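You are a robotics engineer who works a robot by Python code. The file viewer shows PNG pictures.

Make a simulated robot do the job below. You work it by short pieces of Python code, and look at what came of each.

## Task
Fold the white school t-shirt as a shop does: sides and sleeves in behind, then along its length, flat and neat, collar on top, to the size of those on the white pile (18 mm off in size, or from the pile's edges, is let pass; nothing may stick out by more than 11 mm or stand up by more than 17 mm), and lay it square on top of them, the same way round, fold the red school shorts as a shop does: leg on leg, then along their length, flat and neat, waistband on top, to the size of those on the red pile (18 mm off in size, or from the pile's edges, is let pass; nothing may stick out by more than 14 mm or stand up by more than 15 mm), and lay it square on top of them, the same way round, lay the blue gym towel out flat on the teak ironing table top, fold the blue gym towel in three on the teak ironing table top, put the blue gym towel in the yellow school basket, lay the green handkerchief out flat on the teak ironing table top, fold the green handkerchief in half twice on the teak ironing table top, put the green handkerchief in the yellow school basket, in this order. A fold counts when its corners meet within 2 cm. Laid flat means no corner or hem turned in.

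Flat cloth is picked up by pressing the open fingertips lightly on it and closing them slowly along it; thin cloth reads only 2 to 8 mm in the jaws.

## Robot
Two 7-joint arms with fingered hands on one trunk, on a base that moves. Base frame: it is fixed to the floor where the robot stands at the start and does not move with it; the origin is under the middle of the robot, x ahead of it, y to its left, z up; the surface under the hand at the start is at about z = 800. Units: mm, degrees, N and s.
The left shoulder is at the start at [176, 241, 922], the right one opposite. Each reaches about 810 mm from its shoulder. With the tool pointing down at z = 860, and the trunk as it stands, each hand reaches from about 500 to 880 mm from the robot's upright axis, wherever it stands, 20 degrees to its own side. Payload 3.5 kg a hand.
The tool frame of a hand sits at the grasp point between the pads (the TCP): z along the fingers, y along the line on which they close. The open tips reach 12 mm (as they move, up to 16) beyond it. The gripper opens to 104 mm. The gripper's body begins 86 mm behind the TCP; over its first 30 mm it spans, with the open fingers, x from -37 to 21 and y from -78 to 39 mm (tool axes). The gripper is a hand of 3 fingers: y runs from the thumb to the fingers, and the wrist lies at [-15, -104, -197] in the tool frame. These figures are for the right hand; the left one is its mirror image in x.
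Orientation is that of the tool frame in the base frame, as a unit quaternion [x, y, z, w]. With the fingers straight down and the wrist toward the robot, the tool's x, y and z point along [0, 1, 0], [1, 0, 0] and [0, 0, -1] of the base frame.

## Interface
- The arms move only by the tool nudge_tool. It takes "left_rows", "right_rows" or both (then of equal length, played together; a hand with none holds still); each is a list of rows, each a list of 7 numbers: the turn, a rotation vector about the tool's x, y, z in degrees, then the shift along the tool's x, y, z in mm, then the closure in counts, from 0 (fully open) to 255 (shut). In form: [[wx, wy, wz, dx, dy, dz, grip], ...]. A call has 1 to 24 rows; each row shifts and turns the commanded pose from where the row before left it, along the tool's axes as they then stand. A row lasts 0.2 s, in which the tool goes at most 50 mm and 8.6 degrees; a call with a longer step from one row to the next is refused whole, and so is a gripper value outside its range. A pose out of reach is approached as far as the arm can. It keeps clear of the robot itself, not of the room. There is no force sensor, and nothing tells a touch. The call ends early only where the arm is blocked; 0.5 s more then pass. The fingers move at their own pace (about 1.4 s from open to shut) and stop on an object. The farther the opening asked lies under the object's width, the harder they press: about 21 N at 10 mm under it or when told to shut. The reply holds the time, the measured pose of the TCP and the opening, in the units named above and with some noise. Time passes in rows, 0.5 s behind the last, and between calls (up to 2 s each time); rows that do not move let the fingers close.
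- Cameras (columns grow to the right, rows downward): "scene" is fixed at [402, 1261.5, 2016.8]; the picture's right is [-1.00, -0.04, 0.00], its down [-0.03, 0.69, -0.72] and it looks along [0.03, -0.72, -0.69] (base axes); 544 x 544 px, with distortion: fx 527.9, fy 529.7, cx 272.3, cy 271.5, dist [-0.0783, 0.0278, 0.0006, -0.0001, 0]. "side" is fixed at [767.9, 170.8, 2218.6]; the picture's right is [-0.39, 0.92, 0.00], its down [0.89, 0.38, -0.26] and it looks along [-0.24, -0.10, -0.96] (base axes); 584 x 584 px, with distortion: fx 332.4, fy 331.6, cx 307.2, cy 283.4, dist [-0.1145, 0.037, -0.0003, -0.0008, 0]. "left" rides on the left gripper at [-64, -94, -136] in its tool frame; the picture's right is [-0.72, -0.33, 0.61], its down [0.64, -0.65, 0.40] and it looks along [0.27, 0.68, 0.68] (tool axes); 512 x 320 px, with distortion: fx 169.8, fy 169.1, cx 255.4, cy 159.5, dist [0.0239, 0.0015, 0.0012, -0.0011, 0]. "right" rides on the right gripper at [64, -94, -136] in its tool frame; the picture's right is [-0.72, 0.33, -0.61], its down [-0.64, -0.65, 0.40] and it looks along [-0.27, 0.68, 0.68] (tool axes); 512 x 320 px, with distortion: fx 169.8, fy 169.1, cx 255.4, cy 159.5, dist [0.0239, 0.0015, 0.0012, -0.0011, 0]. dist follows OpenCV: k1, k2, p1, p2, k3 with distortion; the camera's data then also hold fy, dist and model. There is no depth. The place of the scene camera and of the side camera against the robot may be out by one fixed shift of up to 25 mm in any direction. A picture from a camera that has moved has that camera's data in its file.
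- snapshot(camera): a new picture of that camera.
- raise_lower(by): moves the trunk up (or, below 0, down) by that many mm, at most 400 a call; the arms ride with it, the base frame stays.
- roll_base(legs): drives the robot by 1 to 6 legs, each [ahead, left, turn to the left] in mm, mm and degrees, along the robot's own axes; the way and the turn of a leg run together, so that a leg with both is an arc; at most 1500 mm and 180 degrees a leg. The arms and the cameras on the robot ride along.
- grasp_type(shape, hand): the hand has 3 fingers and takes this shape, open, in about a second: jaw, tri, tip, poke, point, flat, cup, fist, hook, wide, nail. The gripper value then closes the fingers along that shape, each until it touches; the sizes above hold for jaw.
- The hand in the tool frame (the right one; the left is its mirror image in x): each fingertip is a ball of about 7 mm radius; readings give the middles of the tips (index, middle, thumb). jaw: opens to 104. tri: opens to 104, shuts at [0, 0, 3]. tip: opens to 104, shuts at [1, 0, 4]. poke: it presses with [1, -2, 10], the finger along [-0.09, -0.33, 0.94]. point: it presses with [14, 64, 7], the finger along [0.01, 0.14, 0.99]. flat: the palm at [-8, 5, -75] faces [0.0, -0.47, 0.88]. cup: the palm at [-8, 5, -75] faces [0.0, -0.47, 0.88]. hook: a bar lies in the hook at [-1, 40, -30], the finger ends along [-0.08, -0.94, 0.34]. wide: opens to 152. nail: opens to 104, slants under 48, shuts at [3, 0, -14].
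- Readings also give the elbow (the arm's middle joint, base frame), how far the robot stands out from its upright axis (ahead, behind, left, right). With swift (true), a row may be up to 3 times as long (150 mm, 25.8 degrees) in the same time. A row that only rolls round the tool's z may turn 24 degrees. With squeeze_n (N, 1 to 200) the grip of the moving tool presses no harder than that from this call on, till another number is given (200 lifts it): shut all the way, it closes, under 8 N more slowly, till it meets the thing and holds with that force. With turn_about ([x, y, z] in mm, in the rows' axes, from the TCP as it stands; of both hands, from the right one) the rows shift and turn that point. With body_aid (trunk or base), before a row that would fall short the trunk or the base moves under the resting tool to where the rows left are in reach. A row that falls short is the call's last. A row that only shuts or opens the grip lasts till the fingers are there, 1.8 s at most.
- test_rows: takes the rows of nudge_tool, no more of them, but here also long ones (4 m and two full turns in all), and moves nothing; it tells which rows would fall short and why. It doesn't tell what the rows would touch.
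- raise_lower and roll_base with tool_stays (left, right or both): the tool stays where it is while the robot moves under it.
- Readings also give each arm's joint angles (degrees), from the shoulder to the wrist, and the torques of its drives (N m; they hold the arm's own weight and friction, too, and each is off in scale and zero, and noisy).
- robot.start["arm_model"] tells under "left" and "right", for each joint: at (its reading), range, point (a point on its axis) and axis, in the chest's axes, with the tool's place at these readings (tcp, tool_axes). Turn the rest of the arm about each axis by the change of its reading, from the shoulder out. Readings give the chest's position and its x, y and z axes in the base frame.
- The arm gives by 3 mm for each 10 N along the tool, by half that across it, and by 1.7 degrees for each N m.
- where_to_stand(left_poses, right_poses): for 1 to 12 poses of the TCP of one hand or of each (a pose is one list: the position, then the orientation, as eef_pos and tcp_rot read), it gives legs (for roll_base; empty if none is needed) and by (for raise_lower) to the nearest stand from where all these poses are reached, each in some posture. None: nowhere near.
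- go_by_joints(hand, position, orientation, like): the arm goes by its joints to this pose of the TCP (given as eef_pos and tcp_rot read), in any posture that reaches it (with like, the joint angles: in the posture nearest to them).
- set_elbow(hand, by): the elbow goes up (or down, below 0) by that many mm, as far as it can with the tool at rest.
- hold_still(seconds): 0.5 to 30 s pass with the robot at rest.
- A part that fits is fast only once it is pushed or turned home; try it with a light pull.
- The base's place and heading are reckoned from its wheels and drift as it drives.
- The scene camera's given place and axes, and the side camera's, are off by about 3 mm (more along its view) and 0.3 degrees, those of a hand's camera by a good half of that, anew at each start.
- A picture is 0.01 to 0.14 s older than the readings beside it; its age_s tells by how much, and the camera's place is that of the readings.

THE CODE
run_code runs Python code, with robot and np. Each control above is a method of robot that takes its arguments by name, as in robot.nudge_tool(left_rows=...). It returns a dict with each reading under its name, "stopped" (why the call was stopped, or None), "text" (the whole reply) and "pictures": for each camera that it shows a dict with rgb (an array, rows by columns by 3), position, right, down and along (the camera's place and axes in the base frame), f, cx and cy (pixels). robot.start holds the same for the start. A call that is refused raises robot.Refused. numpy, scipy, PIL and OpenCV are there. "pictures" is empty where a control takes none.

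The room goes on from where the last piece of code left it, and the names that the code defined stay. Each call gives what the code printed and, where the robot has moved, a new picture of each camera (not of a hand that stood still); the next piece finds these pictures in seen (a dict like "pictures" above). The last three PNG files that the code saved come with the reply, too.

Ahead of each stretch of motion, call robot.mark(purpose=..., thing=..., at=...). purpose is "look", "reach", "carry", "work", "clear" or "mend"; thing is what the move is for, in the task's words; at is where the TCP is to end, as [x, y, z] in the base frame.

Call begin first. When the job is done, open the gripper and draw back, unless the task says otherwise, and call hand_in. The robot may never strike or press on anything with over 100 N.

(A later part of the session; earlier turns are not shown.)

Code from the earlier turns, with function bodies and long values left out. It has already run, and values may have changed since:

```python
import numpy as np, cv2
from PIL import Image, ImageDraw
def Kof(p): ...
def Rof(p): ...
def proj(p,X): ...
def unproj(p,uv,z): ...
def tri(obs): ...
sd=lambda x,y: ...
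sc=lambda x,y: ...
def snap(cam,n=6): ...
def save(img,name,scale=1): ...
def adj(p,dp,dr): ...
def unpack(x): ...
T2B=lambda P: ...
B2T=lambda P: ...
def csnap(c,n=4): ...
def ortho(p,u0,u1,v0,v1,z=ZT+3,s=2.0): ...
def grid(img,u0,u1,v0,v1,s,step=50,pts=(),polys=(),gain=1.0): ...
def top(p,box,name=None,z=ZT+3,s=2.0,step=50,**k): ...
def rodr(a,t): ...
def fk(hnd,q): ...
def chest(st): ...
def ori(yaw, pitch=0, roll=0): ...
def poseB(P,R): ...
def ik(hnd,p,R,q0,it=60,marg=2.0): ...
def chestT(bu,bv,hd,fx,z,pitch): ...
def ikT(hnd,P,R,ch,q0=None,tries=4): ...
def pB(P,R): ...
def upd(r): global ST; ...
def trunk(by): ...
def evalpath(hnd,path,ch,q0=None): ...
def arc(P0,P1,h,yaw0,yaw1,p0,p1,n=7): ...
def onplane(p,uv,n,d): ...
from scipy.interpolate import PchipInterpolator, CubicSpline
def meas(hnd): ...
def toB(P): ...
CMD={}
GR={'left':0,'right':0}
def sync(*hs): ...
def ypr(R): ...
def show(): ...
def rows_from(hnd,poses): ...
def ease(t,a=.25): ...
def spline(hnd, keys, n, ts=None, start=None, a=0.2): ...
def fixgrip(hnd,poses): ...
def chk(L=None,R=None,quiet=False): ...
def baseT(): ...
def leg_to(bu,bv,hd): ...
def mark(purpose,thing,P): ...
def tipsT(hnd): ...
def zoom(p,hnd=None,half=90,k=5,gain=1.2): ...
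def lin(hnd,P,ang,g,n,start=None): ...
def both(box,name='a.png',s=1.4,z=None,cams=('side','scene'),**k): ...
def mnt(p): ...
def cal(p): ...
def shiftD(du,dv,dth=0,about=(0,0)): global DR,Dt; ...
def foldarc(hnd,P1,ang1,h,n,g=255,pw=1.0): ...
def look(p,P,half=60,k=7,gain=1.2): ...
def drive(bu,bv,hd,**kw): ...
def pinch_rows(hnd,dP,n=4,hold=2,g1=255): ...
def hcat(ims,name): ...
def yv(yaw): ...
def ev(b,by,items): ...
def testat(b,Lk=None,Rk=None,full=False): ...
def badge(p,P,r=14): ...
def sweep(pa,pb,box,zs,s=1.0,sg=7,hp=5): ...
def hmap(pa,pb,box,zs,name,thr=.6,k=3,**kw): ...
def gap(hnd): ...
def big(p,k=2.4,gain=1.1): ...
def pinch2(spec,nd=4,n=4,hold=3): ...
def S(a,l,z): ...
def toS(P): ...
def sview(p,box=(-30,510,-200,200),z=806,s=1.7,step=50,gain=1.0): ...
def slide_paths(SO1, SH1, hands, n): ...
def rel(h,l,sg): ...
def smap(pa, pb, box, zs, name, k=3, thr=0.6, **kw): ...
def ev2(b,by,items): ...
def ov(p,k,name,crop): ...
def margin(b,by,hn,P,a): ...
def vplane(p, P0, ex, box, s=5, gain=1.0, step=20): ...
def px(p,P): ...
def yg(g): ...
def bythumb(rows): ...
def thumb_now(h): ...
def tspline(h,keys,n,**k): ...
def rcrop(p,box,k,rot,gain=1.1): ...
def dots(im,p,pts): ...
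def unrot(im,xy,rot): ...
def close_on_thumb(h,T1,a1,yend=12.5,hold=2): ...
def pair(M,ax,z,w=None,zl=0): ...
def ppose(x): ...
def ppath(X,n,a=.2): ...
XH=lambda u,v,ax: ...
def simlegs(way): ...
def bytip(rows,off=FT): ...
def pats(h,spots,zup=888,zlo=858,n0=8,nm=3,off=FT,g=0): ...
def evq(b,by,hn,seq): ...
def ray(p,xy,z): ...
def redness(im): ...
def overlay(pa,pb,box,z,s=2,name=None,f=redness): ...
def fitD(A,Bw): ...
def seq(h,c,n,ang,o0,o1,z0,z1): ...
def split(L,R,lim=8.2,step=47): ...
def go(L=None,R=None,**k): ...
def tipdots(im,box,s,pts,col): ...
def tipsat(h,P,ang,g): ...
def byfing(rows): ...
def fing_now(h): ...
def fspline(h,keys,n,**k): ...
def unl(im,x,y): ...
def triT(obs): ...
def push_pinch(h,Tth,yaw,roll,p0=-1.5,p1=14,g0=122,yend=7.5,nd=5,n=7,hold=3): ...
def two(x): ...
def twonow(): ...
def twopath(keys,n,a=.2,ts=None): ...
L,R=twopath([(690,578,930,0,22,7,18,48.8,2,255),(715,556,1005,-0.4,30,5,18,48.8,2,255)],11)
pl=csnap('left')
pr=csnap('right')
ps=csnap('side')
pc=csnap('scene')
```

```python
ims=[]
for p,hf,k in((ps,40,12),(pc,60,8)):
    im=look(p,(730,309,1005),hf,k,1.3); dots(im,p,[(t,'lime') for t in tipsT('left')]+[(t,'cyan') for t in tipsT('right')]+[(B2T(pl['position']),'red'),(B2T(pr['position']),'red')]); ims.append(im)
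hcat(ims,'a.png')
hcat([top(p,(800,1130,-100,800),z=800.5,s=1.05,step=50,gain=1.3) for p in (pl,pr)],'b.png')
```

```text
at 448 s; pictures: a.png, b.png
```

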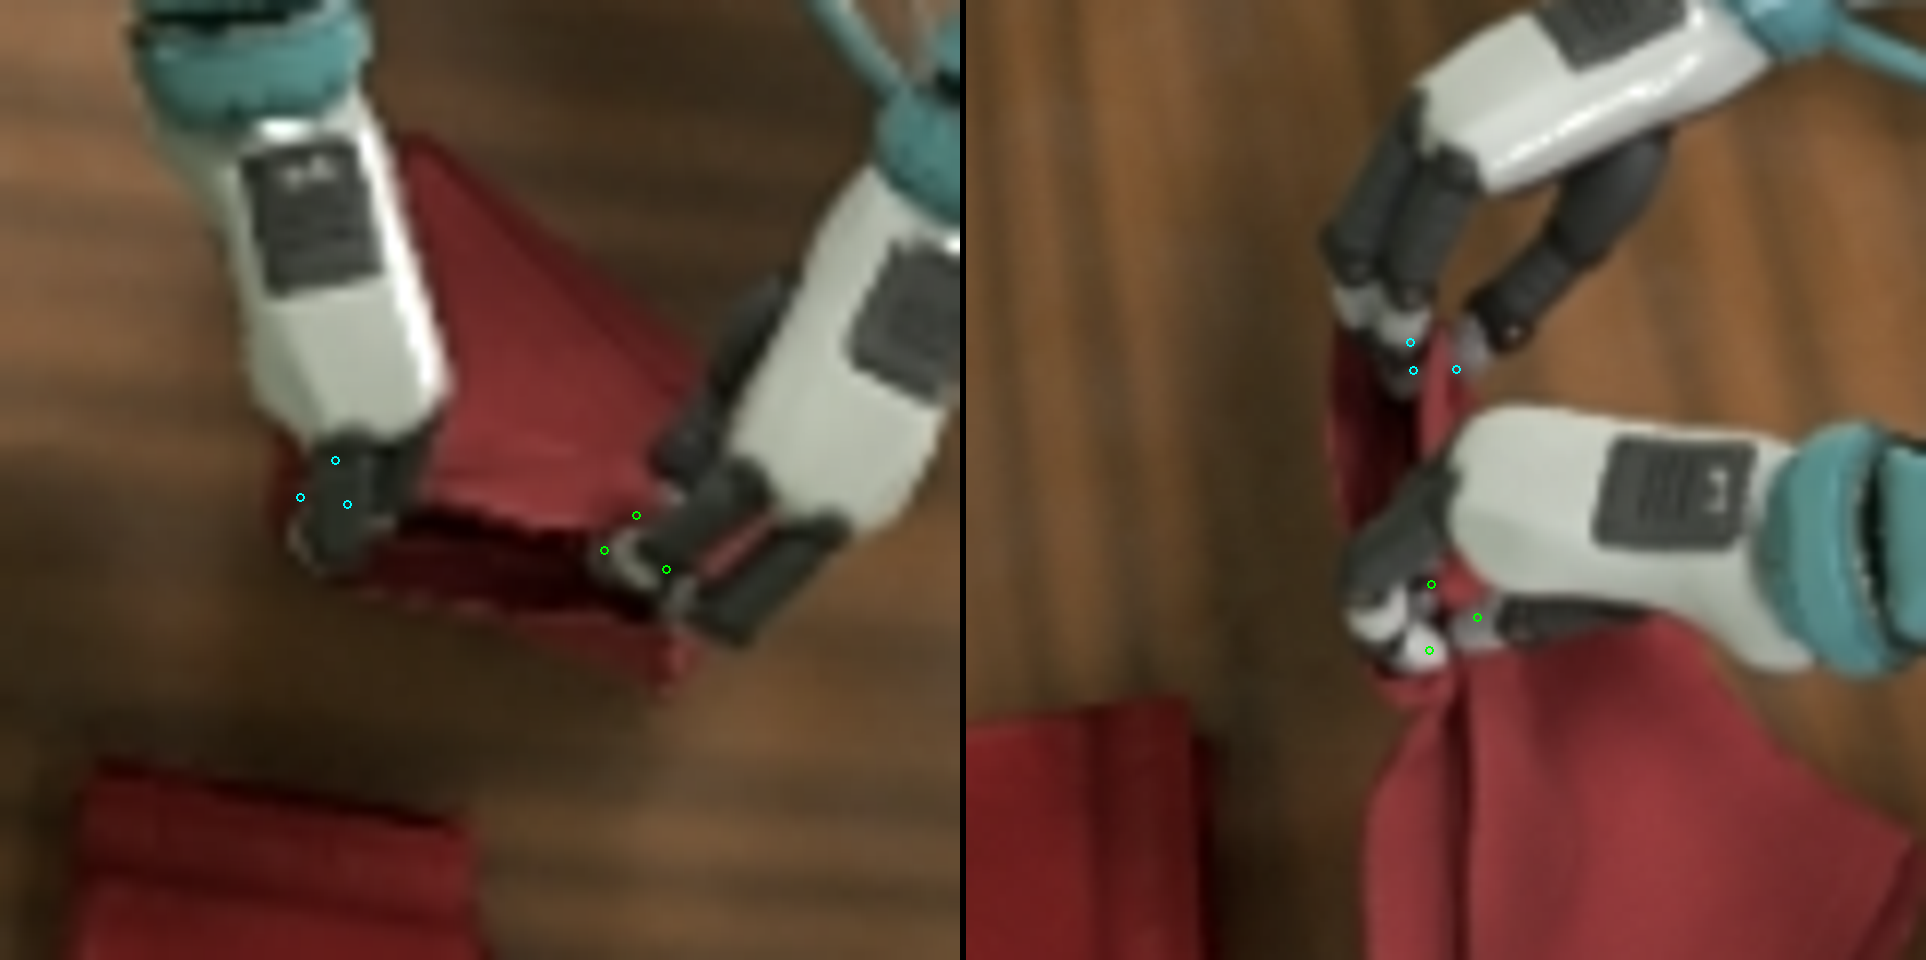

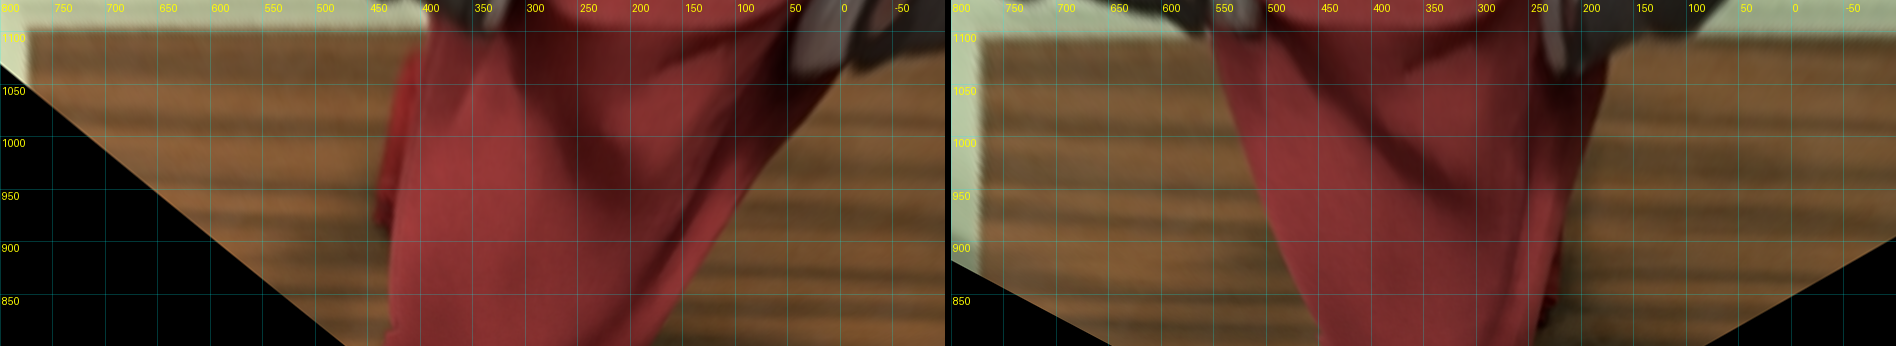

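```python
def PF(a,l): return np.array([824,231.])+a*yv(-4.7)[:2]+l*yv(85.3)[:2]
def toPF(P): d=np.array(P[:2],float)-[824,231.]; return np.array([d@yv(-4.7)[:2],d@yv(85.3)[:2]])
def K(a,l,z,pit,rol=None,hd=-4.7,yw=18,hw=48.3,du=2,g=255): return (*PF(a,l),z,hd,pit,(max(0,(55-pit)/5) if rol is None else rol),yw,hw,du,g)
print(toPF(twonow()))
L,R=twopath([K(-20,58,1022,36),K(90,58,1040,46)],12)
mark('carry','red school shorts',R[-1][0])
if chk(L,R):
    go(L,R); show(); print(gap('left'),gap('right'))
    pl=csnap('left');pr=csnap('right'); hcat([big(pl,1.9),big(pr,1.9)],'b.png')
    ps=csnap('side');pc=csnap('scene')
    hcat([top(ps,(660,1080,180,520),z=815,s=2.7,step=20,gain=1.3),top(pc,(660,1080,180,520),z=815,s=2.7,step=20,gain=1.3)],'a.png')
```

```text
[-99.76685424  70.10262866]
left 12 max turn 1.9 max step 20.2
right 12 max turn 1.9 max step 20.3
every row is in reach
left fingertips at the last pose, as now bent (base frame): [[800.0, 561.0, 1045.0], [800.0, 581.0, 1043.0], [788.0, 568.0, 1038.0]]
right fingertips at the last pose, as now bent (base frame): [[813.0, 482.0, 1045.0], [816.0, 469.0, 1042.0], [803.0, 477.0, 1036.0]]
left P [ 924.5  328.7 1040.7] ypr [-23.1  46.   -1.7] w 6.0 meas-cmd [ 0.1 -0.7  0.7] tips [[-9.1, 10.3, 3.0], [11.2, 7.3, 3.1], [-2.5, -3.5, -0.1]] tipz [1039.3 1036.5 1031.3]
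     q [100.3, 21.7, -65.4, 81.0, 22.6, -45.8, 54.0] tau [13.88, 2.24, 6.87, 0.86, -0.92, 0.39, 0.01]
right P [ 912.8  231.9 1039.4] ypr [13.5 46.1  1.7] w 0.6 meas-cmd [ 0.3 -1.6 -0.6] tips [[6.7, 10.4, 4.8], [-11.5, 6.3, 3.2], [2.2, -3.9, 2.0]] tipz [1036.8 1034.4 1028.3]
     q [101.7, 24.8, -68.2, 83.7, 22.8, -45.9, 57.2] tau [21.03, 0.77, 4.49, 0.27, -0.65, 0.28, 0.19]
13.8 14.3
at 451 s; pictures: scene, right, left, side, b.png, a.png
```

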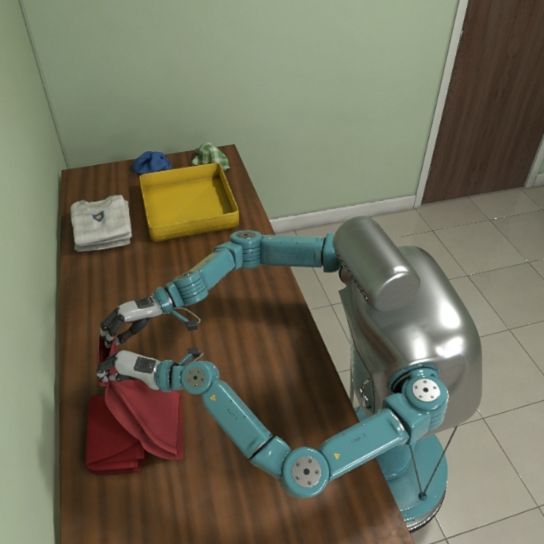

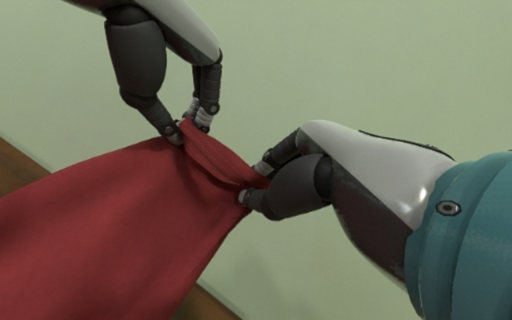

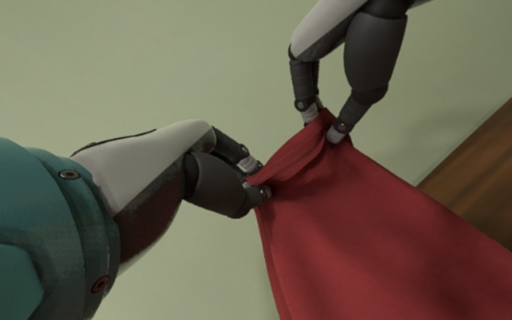

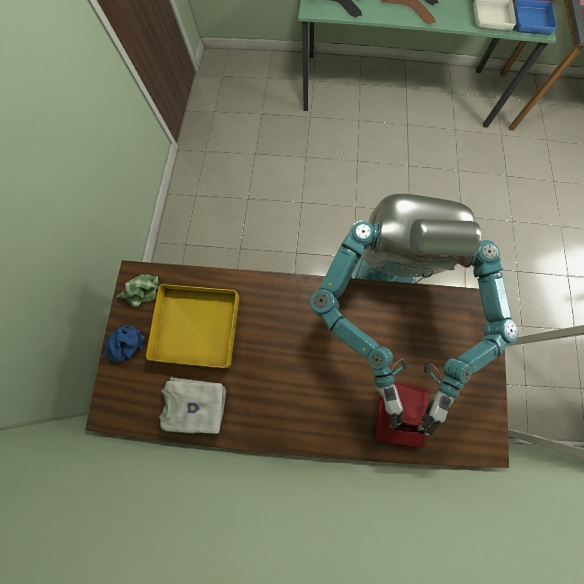

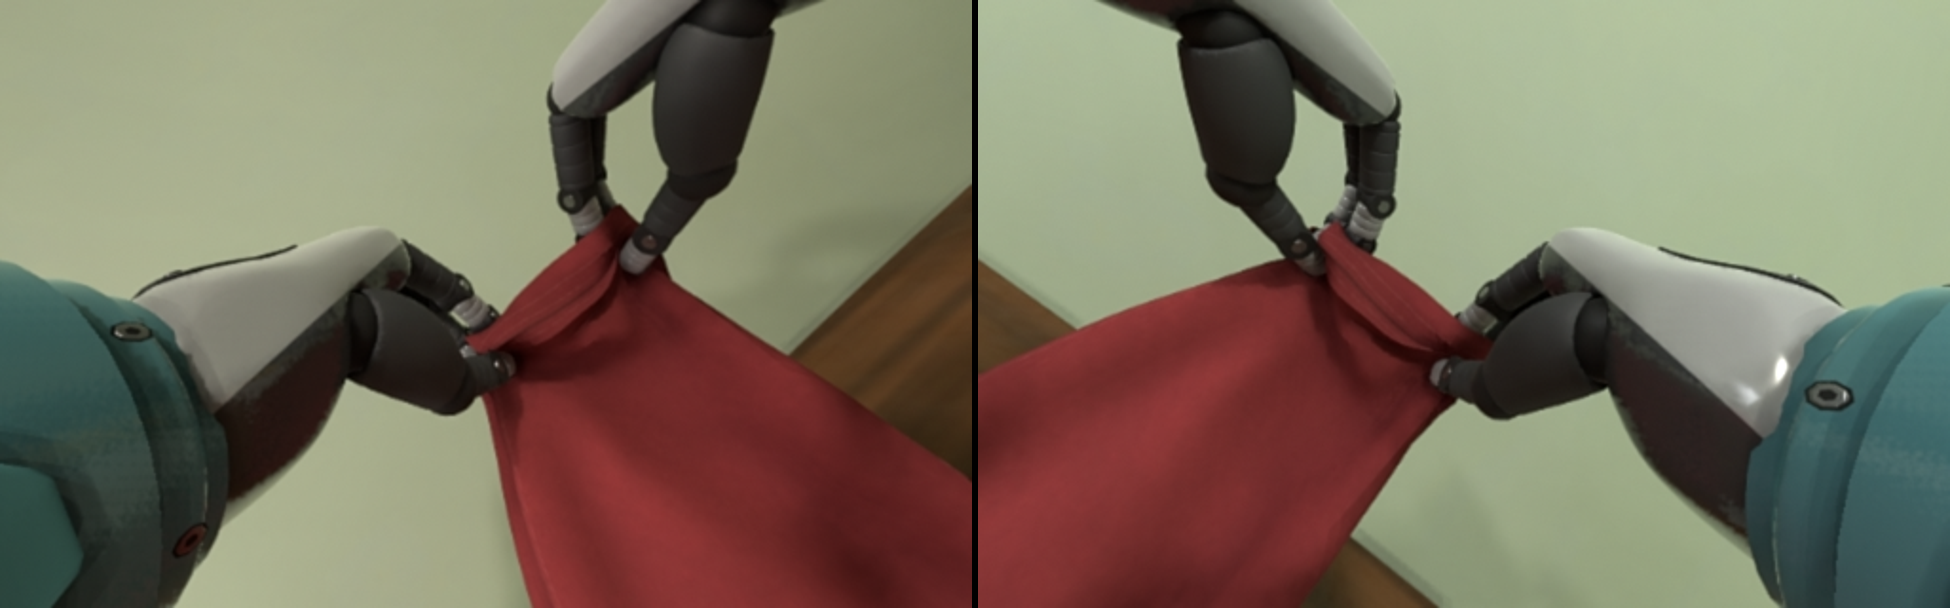

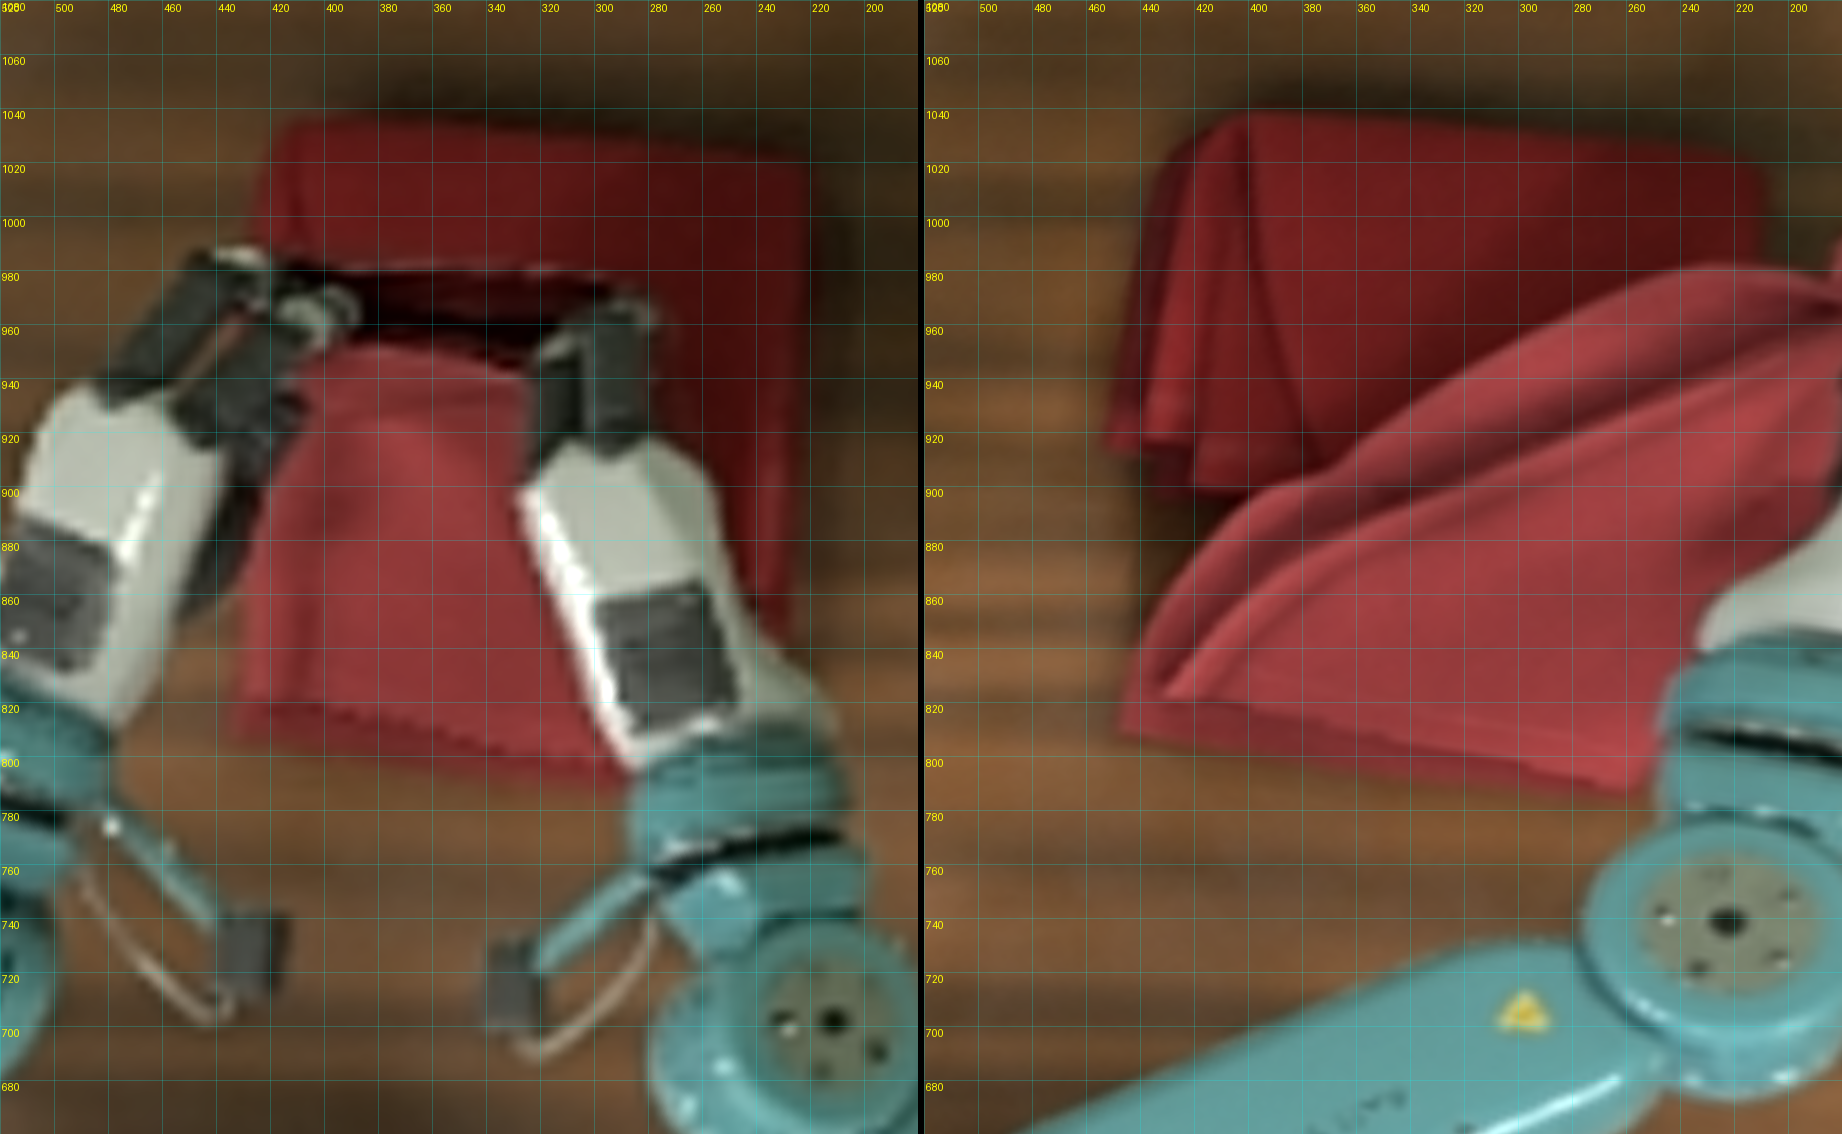

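```python
L,R=twopath([K(192,62,1066,56)],9)
mark('carry','red school shorts',R[-1][0])
if chk(L,R):
    go(L,R); show(); print(gap('left'),gap('right'))
    pl=csnap('left');pr=csnap('right'); hcat([big(pl,1.9),big(pr,1.9)],'b.png')
    ps=csnap('side');pc=csnap('scene')
def pileout(im,box,s,col='lime'):
    d=ImageDraw.Draw(im); pts=[PF(*q) for q in[(0,0),(198,0),(198,194),(70.5,215.5),(70.5,197),(55,197),(55,143),(30,133),(0,131),(0,0)]]
    d.line([((box[3]-p[1])*s,(box[1]-p[0])*s) for p in pts],fill=col,width=1); return im
box=(780,1100,170,490)
hcat([pileout(top(p,box,z=832,s=2.9,step=20,gain=1.3),box,2.9) for p in(ps,pc)],'a.png')
```

```text
left 9 max turn 1.4 max step 14.6
right 9 max turn 1.4 max step 14.6
every row is in reach
left fingertips at the last pose, as now bent (base frame): [[898.0, 584.0, 1072.0], [898.0, 604.0, 1071.0], [888.0, 591.0, 1063.0]]
right fingertips at the last pose, as now bent (base frame): [[910.0, 508.0, 1071.0], [915.0, 492.0, 1070.0], [903.0, 499.0, 1061.0]]
left P [1026.   323.1 1065.9] ypr [-22.8  55.8   0.1] w 6.0 meas-cmd [-0.4 -2.  -0.1] tips [[-9.1, 10.3, 3.0], [11.0, 6.6, 3.2], [-2.0, -2.9, -0.5]] tipz [1065.7 1062.6 1056.8]
     q [106.0, 5.6, -67.1, 37.8, 21.1, -14.9, 48.1] tau [15.69, 1.34, 4.49, 1.78, -0.36, 0.39, 0.13]
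right P [1013.8  228.3 1065.6] ypr [13.2 55.8 -0.3] w 0.0 meas-cmd [-0.7 -0.8 -0.4] tips [[8.3, 10.0, 4.9], [-11.1, 4.3, 2.9], [2.6, -3.5, 1.3]] tipz [1064.1 1060.6 1055. ]
     q [105.2, 8.0, -67.0, 42.9, 17.4, -18.0, 51.8] tau [23.85, 0.78, 2.85, 2.35, -0.31, 0.33, 0.22]
13.200000000000001 13.5
at 453 s; pictures: scene, right, left, side, b.png, a.png
```

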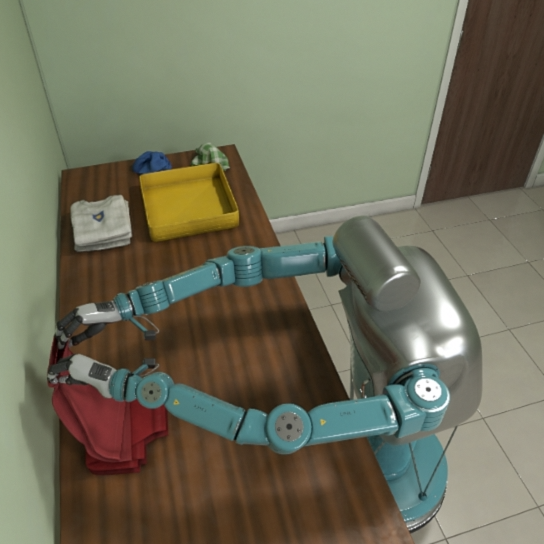

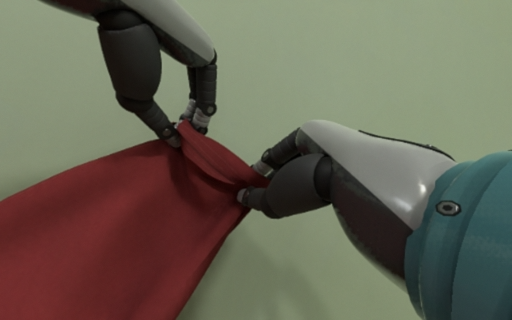

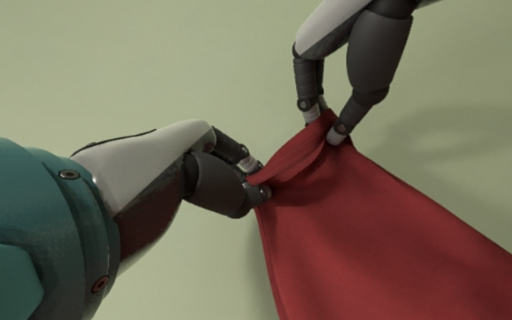

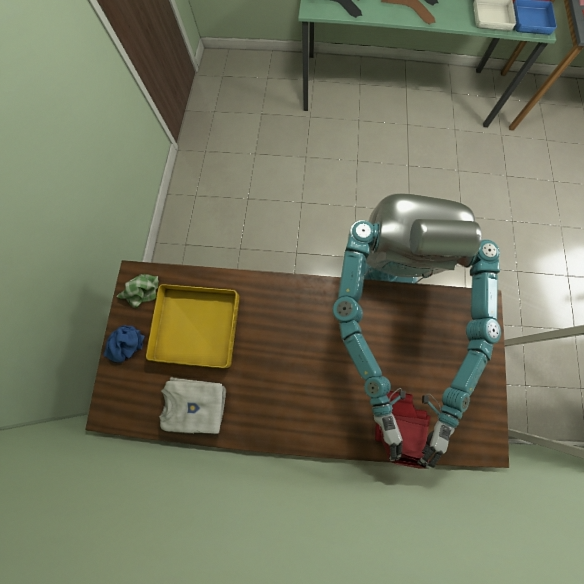

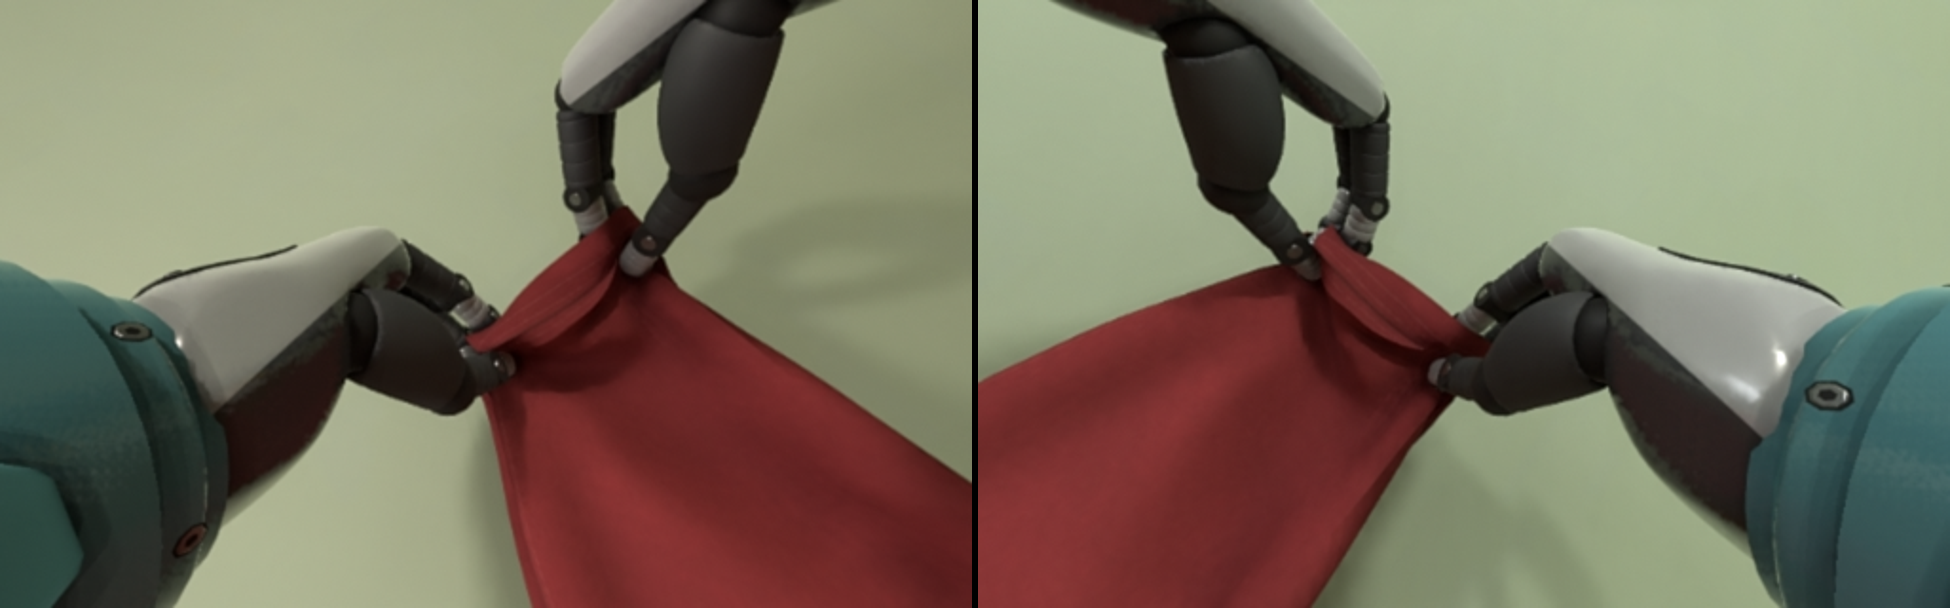

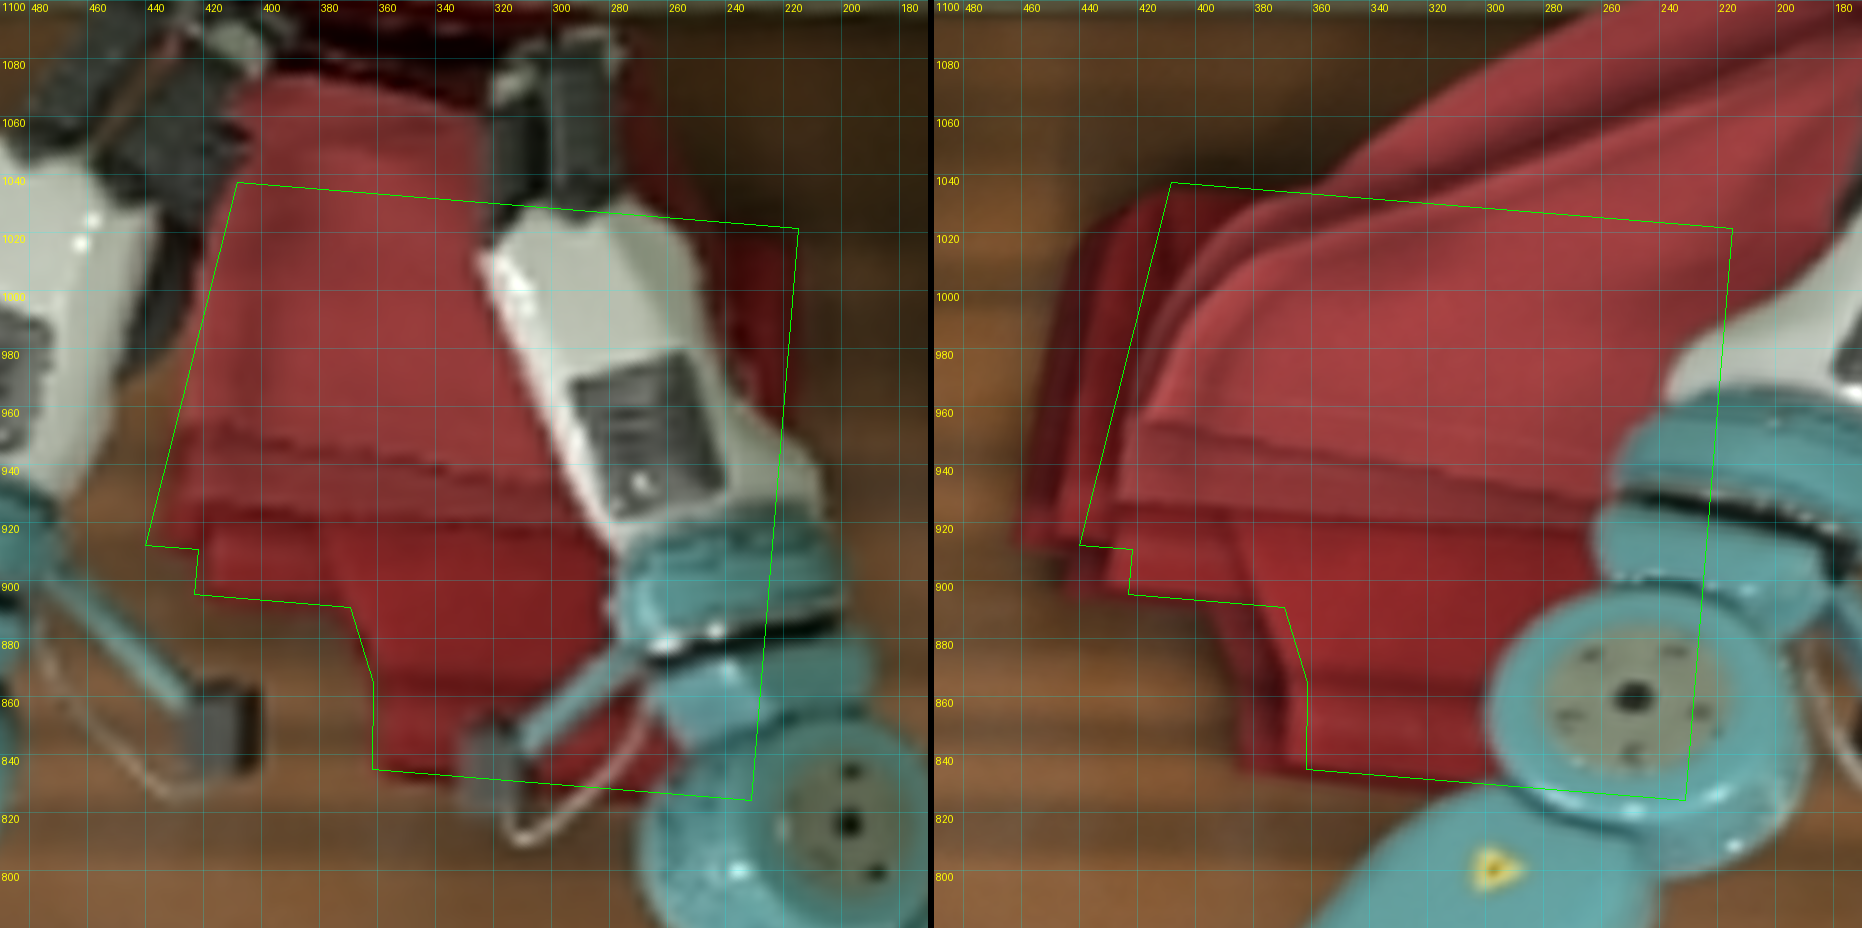

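```python
L,R=twopath([K(150,65,1058,53),K(132,66,1025,50)],8)
mark('work','red school shorts',R[-1][0])
if chk(L,R):
    go(L,R); show(); print(gap('left'),gap('right'))
    pl=csnap('left');pr=csnap('right'); hcat([big(pl,1.9),big(pr,1.9)],'b.png')
    ps=csnap('side');pc=csnap('scene')
    hcat([pileout(top(p,box,z=832,s=2.9,step=20,gain=1.3),box,2.9) for p in(ps,pc)],'a.png')
```

```text
left 8 max turn 1.0 max step 13.1
right 8 max turn 1.0 max step 13.1
every row is in reach
left fingertips at the last pose, as now bent (base frame): [[839.0, 577.0, 1030.0], [838.0, 597.0, 1028.0], [828.0, 585.0, 1022.0]]
right fingertips at the last pose, as now bent (base frame): [[850.0, 502.0, 1029.0], [855.0, 484.0, 1026.0], [843.0, 492.0, 1020.0]]
left P [ 966.9  332.5 1026.8] ypr [-22.9  49.9  -0.9] w 6.0 meas-cmd [ 0.  -1.4  1.8] tips [[-9.1, 10.3, 3.0], [11.0, 6.6, 3.2], [-2.0, -2.9, -0.5]] tipz [1025.9 1022.6 1017.9]
     q [98.3, 18.2, -65.2, 69.3, 16.9, -34.3, 54.1] tau [15.33, 0.15, 6.25, 1.49, -0.49, 0.48, 0.07]
right P [ 955.8  236.6 1025.4] ypr [13.1 50.1  0.9] w 0.0 meas-cmd [ 0.7 -1.4  0.4] tips [[6.6, 9.7, 5.4], [-10.8, 4.7, 4.5], [1.4, -3.9, 2.0]] tipz [1022.5 1019.  1014.1]
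     q [98.7, 18.6, -66.6, 71.1, 14.4, -36.2, 57.7] tau [23.06, -0.51, 3.88, 2.15, -0.37, 0.53, 0.16]
13.200000000000001 13.6
at 456 s; pictures: scene, right, left, side, b.png, a.png
```

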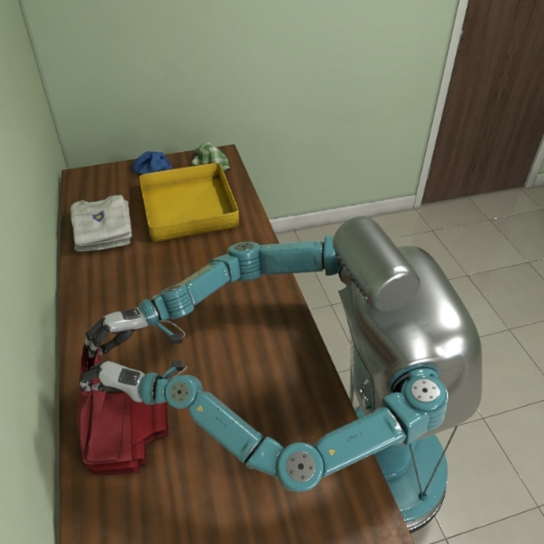

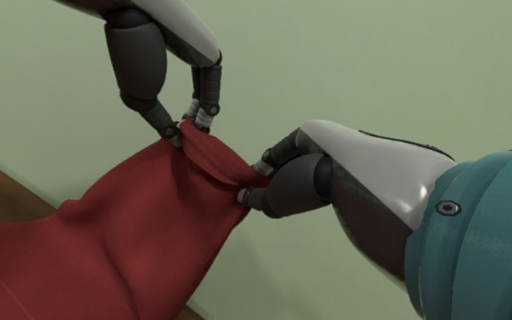

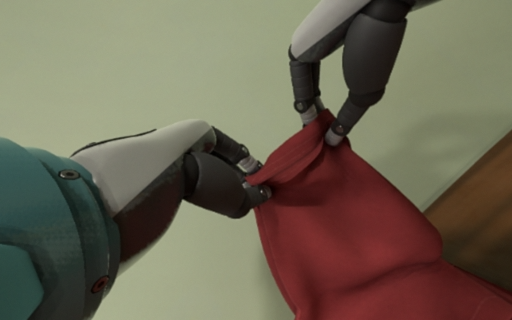

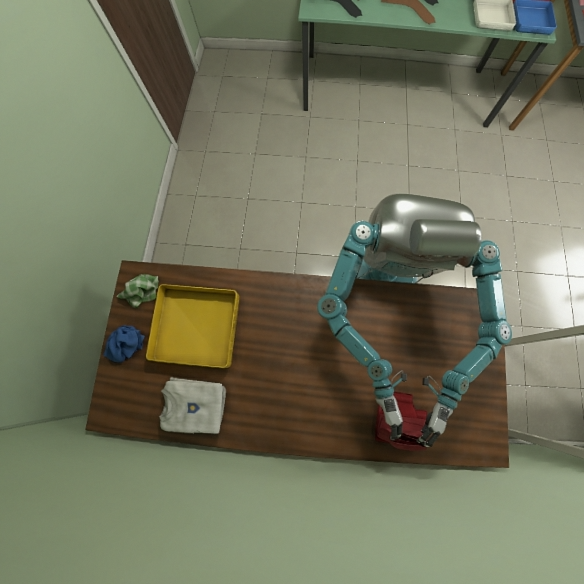

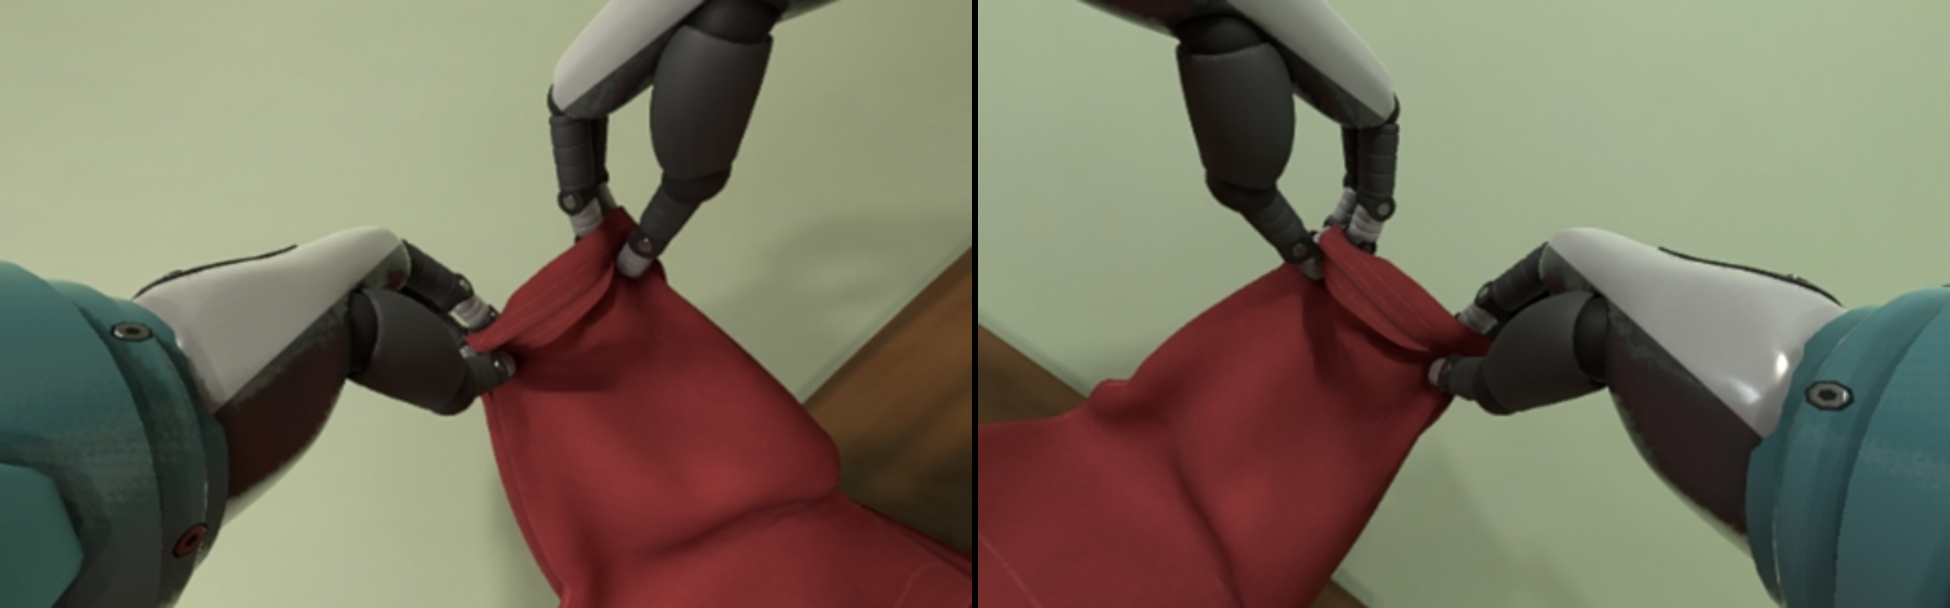

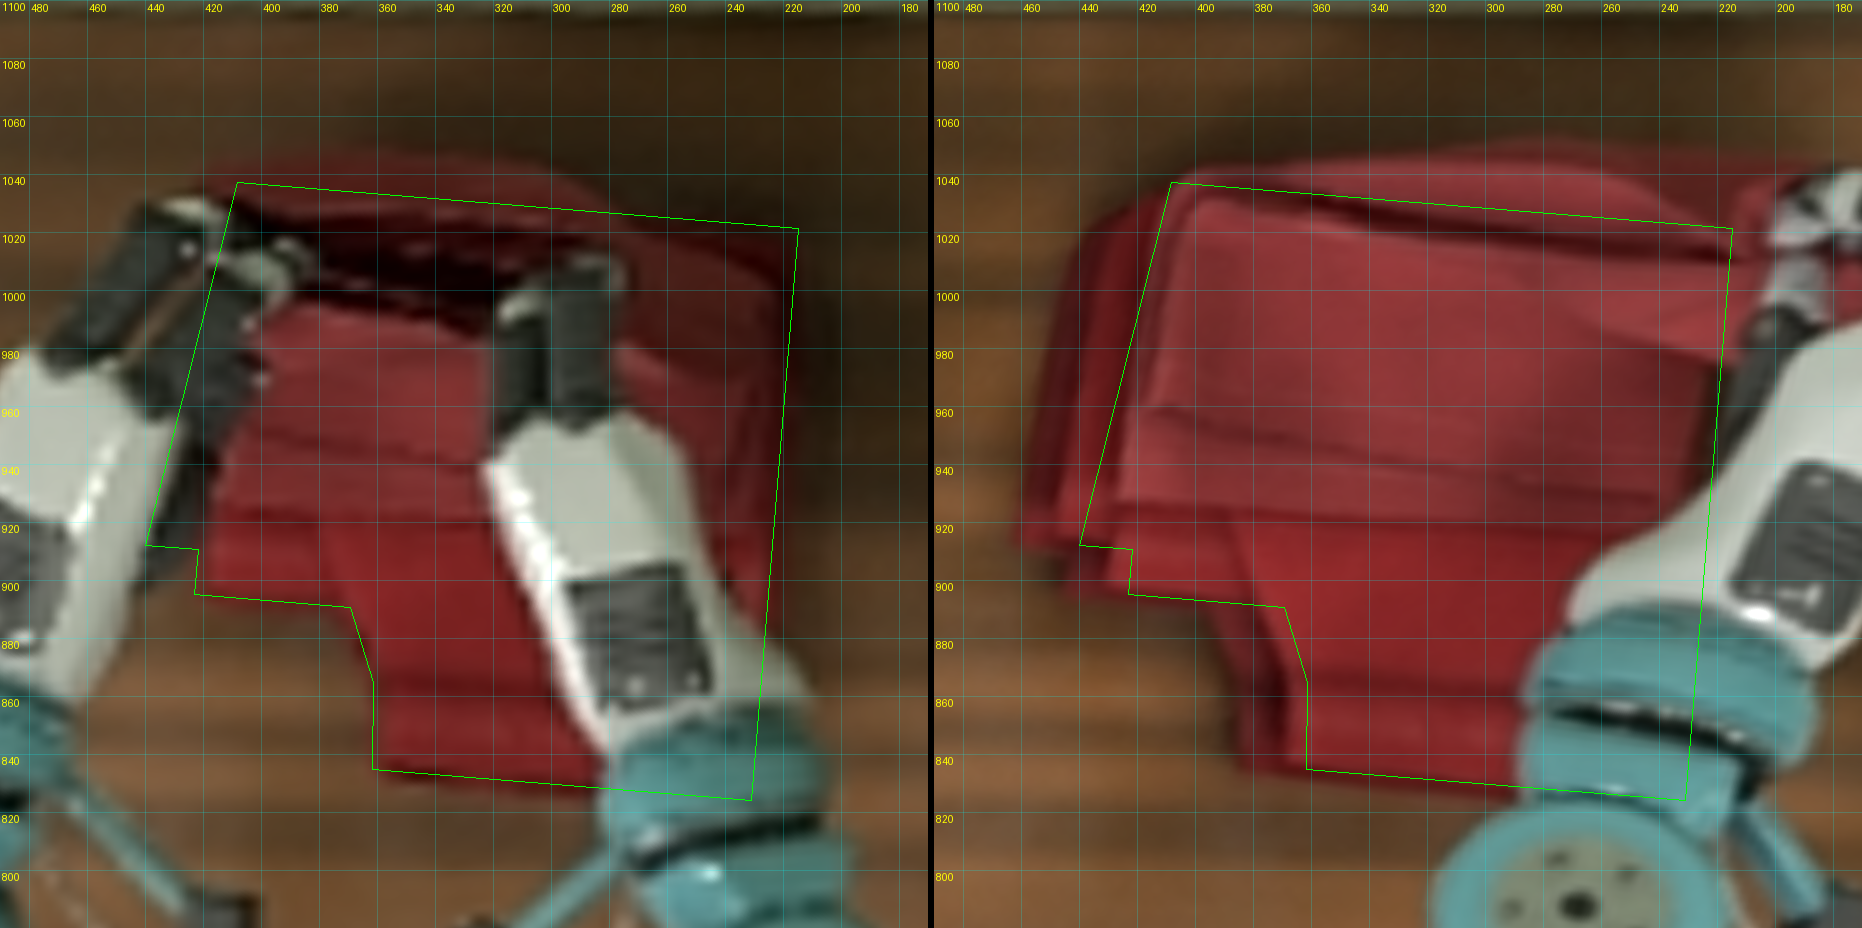

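```python
L,R=twopath([K(92,64,962,48),K(58,62,895,46),K(46,61,853,45)],12)
mark('work','red school shorts',R[-1][0])
if chk(L,R):
    go(L,R); show(); print(gap('left'),gap('right'))
    pl=csnap('left');pr=csnap('right'); hcat([big(pl,1.9),big(pr,1.9)],'b.png')
    ps=csnap('side',8);pc=csnap('scene',8)
    hcat([pileout(top(p,box,z=848,s=2.9,step=20,gain=1.3),box,2.9) for p in(ps,pc)],'a.png')
    hcat([look(ps,(940,320,840),45,10,1.4),look(pc,(940,320,840),64,7,1.4)],'c.png')
```

```text
left 12 max turn 0.6 max step 20.3
right 12 max turn 0.6 max step 20.3
every row is in reach
left fingertips at the last pose, as now bent (base frame): [[756.0, 556.0, 857.0], [755.0, 576.0, 855.0], [744.0, 564.0, 850.0]]
right fingertips at the last pose, as now bent (base frame): [[767.0, 480.0, 856.0], [772.0, 463.0, 853.0], [759.0, 470.0, 848.0]]
left P [880.5 333.5 852.5] ypr [-22.7  45.1  -1.9] w 6.0 meas-cmd [-0.3 -2.5 -0.5] tips [[-9.1, 10.3, 3.0], [11.1, 8.2, 3.7], [-2.0, -2.9, -0.5]] tipz [851.  848.3 843.9]
     q [73.9, 25.5, -64.2, 91.9, -6.8, -41.8, 68.2] tau [11.0, 2.19, 5.81, 1.09, -0.39, -0.23, -0.08]
right P [868.3 240.  853.1] ypr [13.1 45.3  2.1] w 0.0 meas-cmd [-0.6 -0.   0.1] tips [[6.2, 11.7, 4.6], [-10.8, 4.7, 4.5], [1.7, -3.2, 1.7]] tipz [851.4 845.9 842.7]
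     q [74.7, 27.2, -66.4, 93.7, -8.2, -43.4, 71.6] tau [15.88, 0.78, 3.05, 1.94, -0.24, -0.34, 0.07]
13.200000000000001 14.899999999999999
at 459 s; pictures: scene, right, left, side, b.png, a.png, c.png
```

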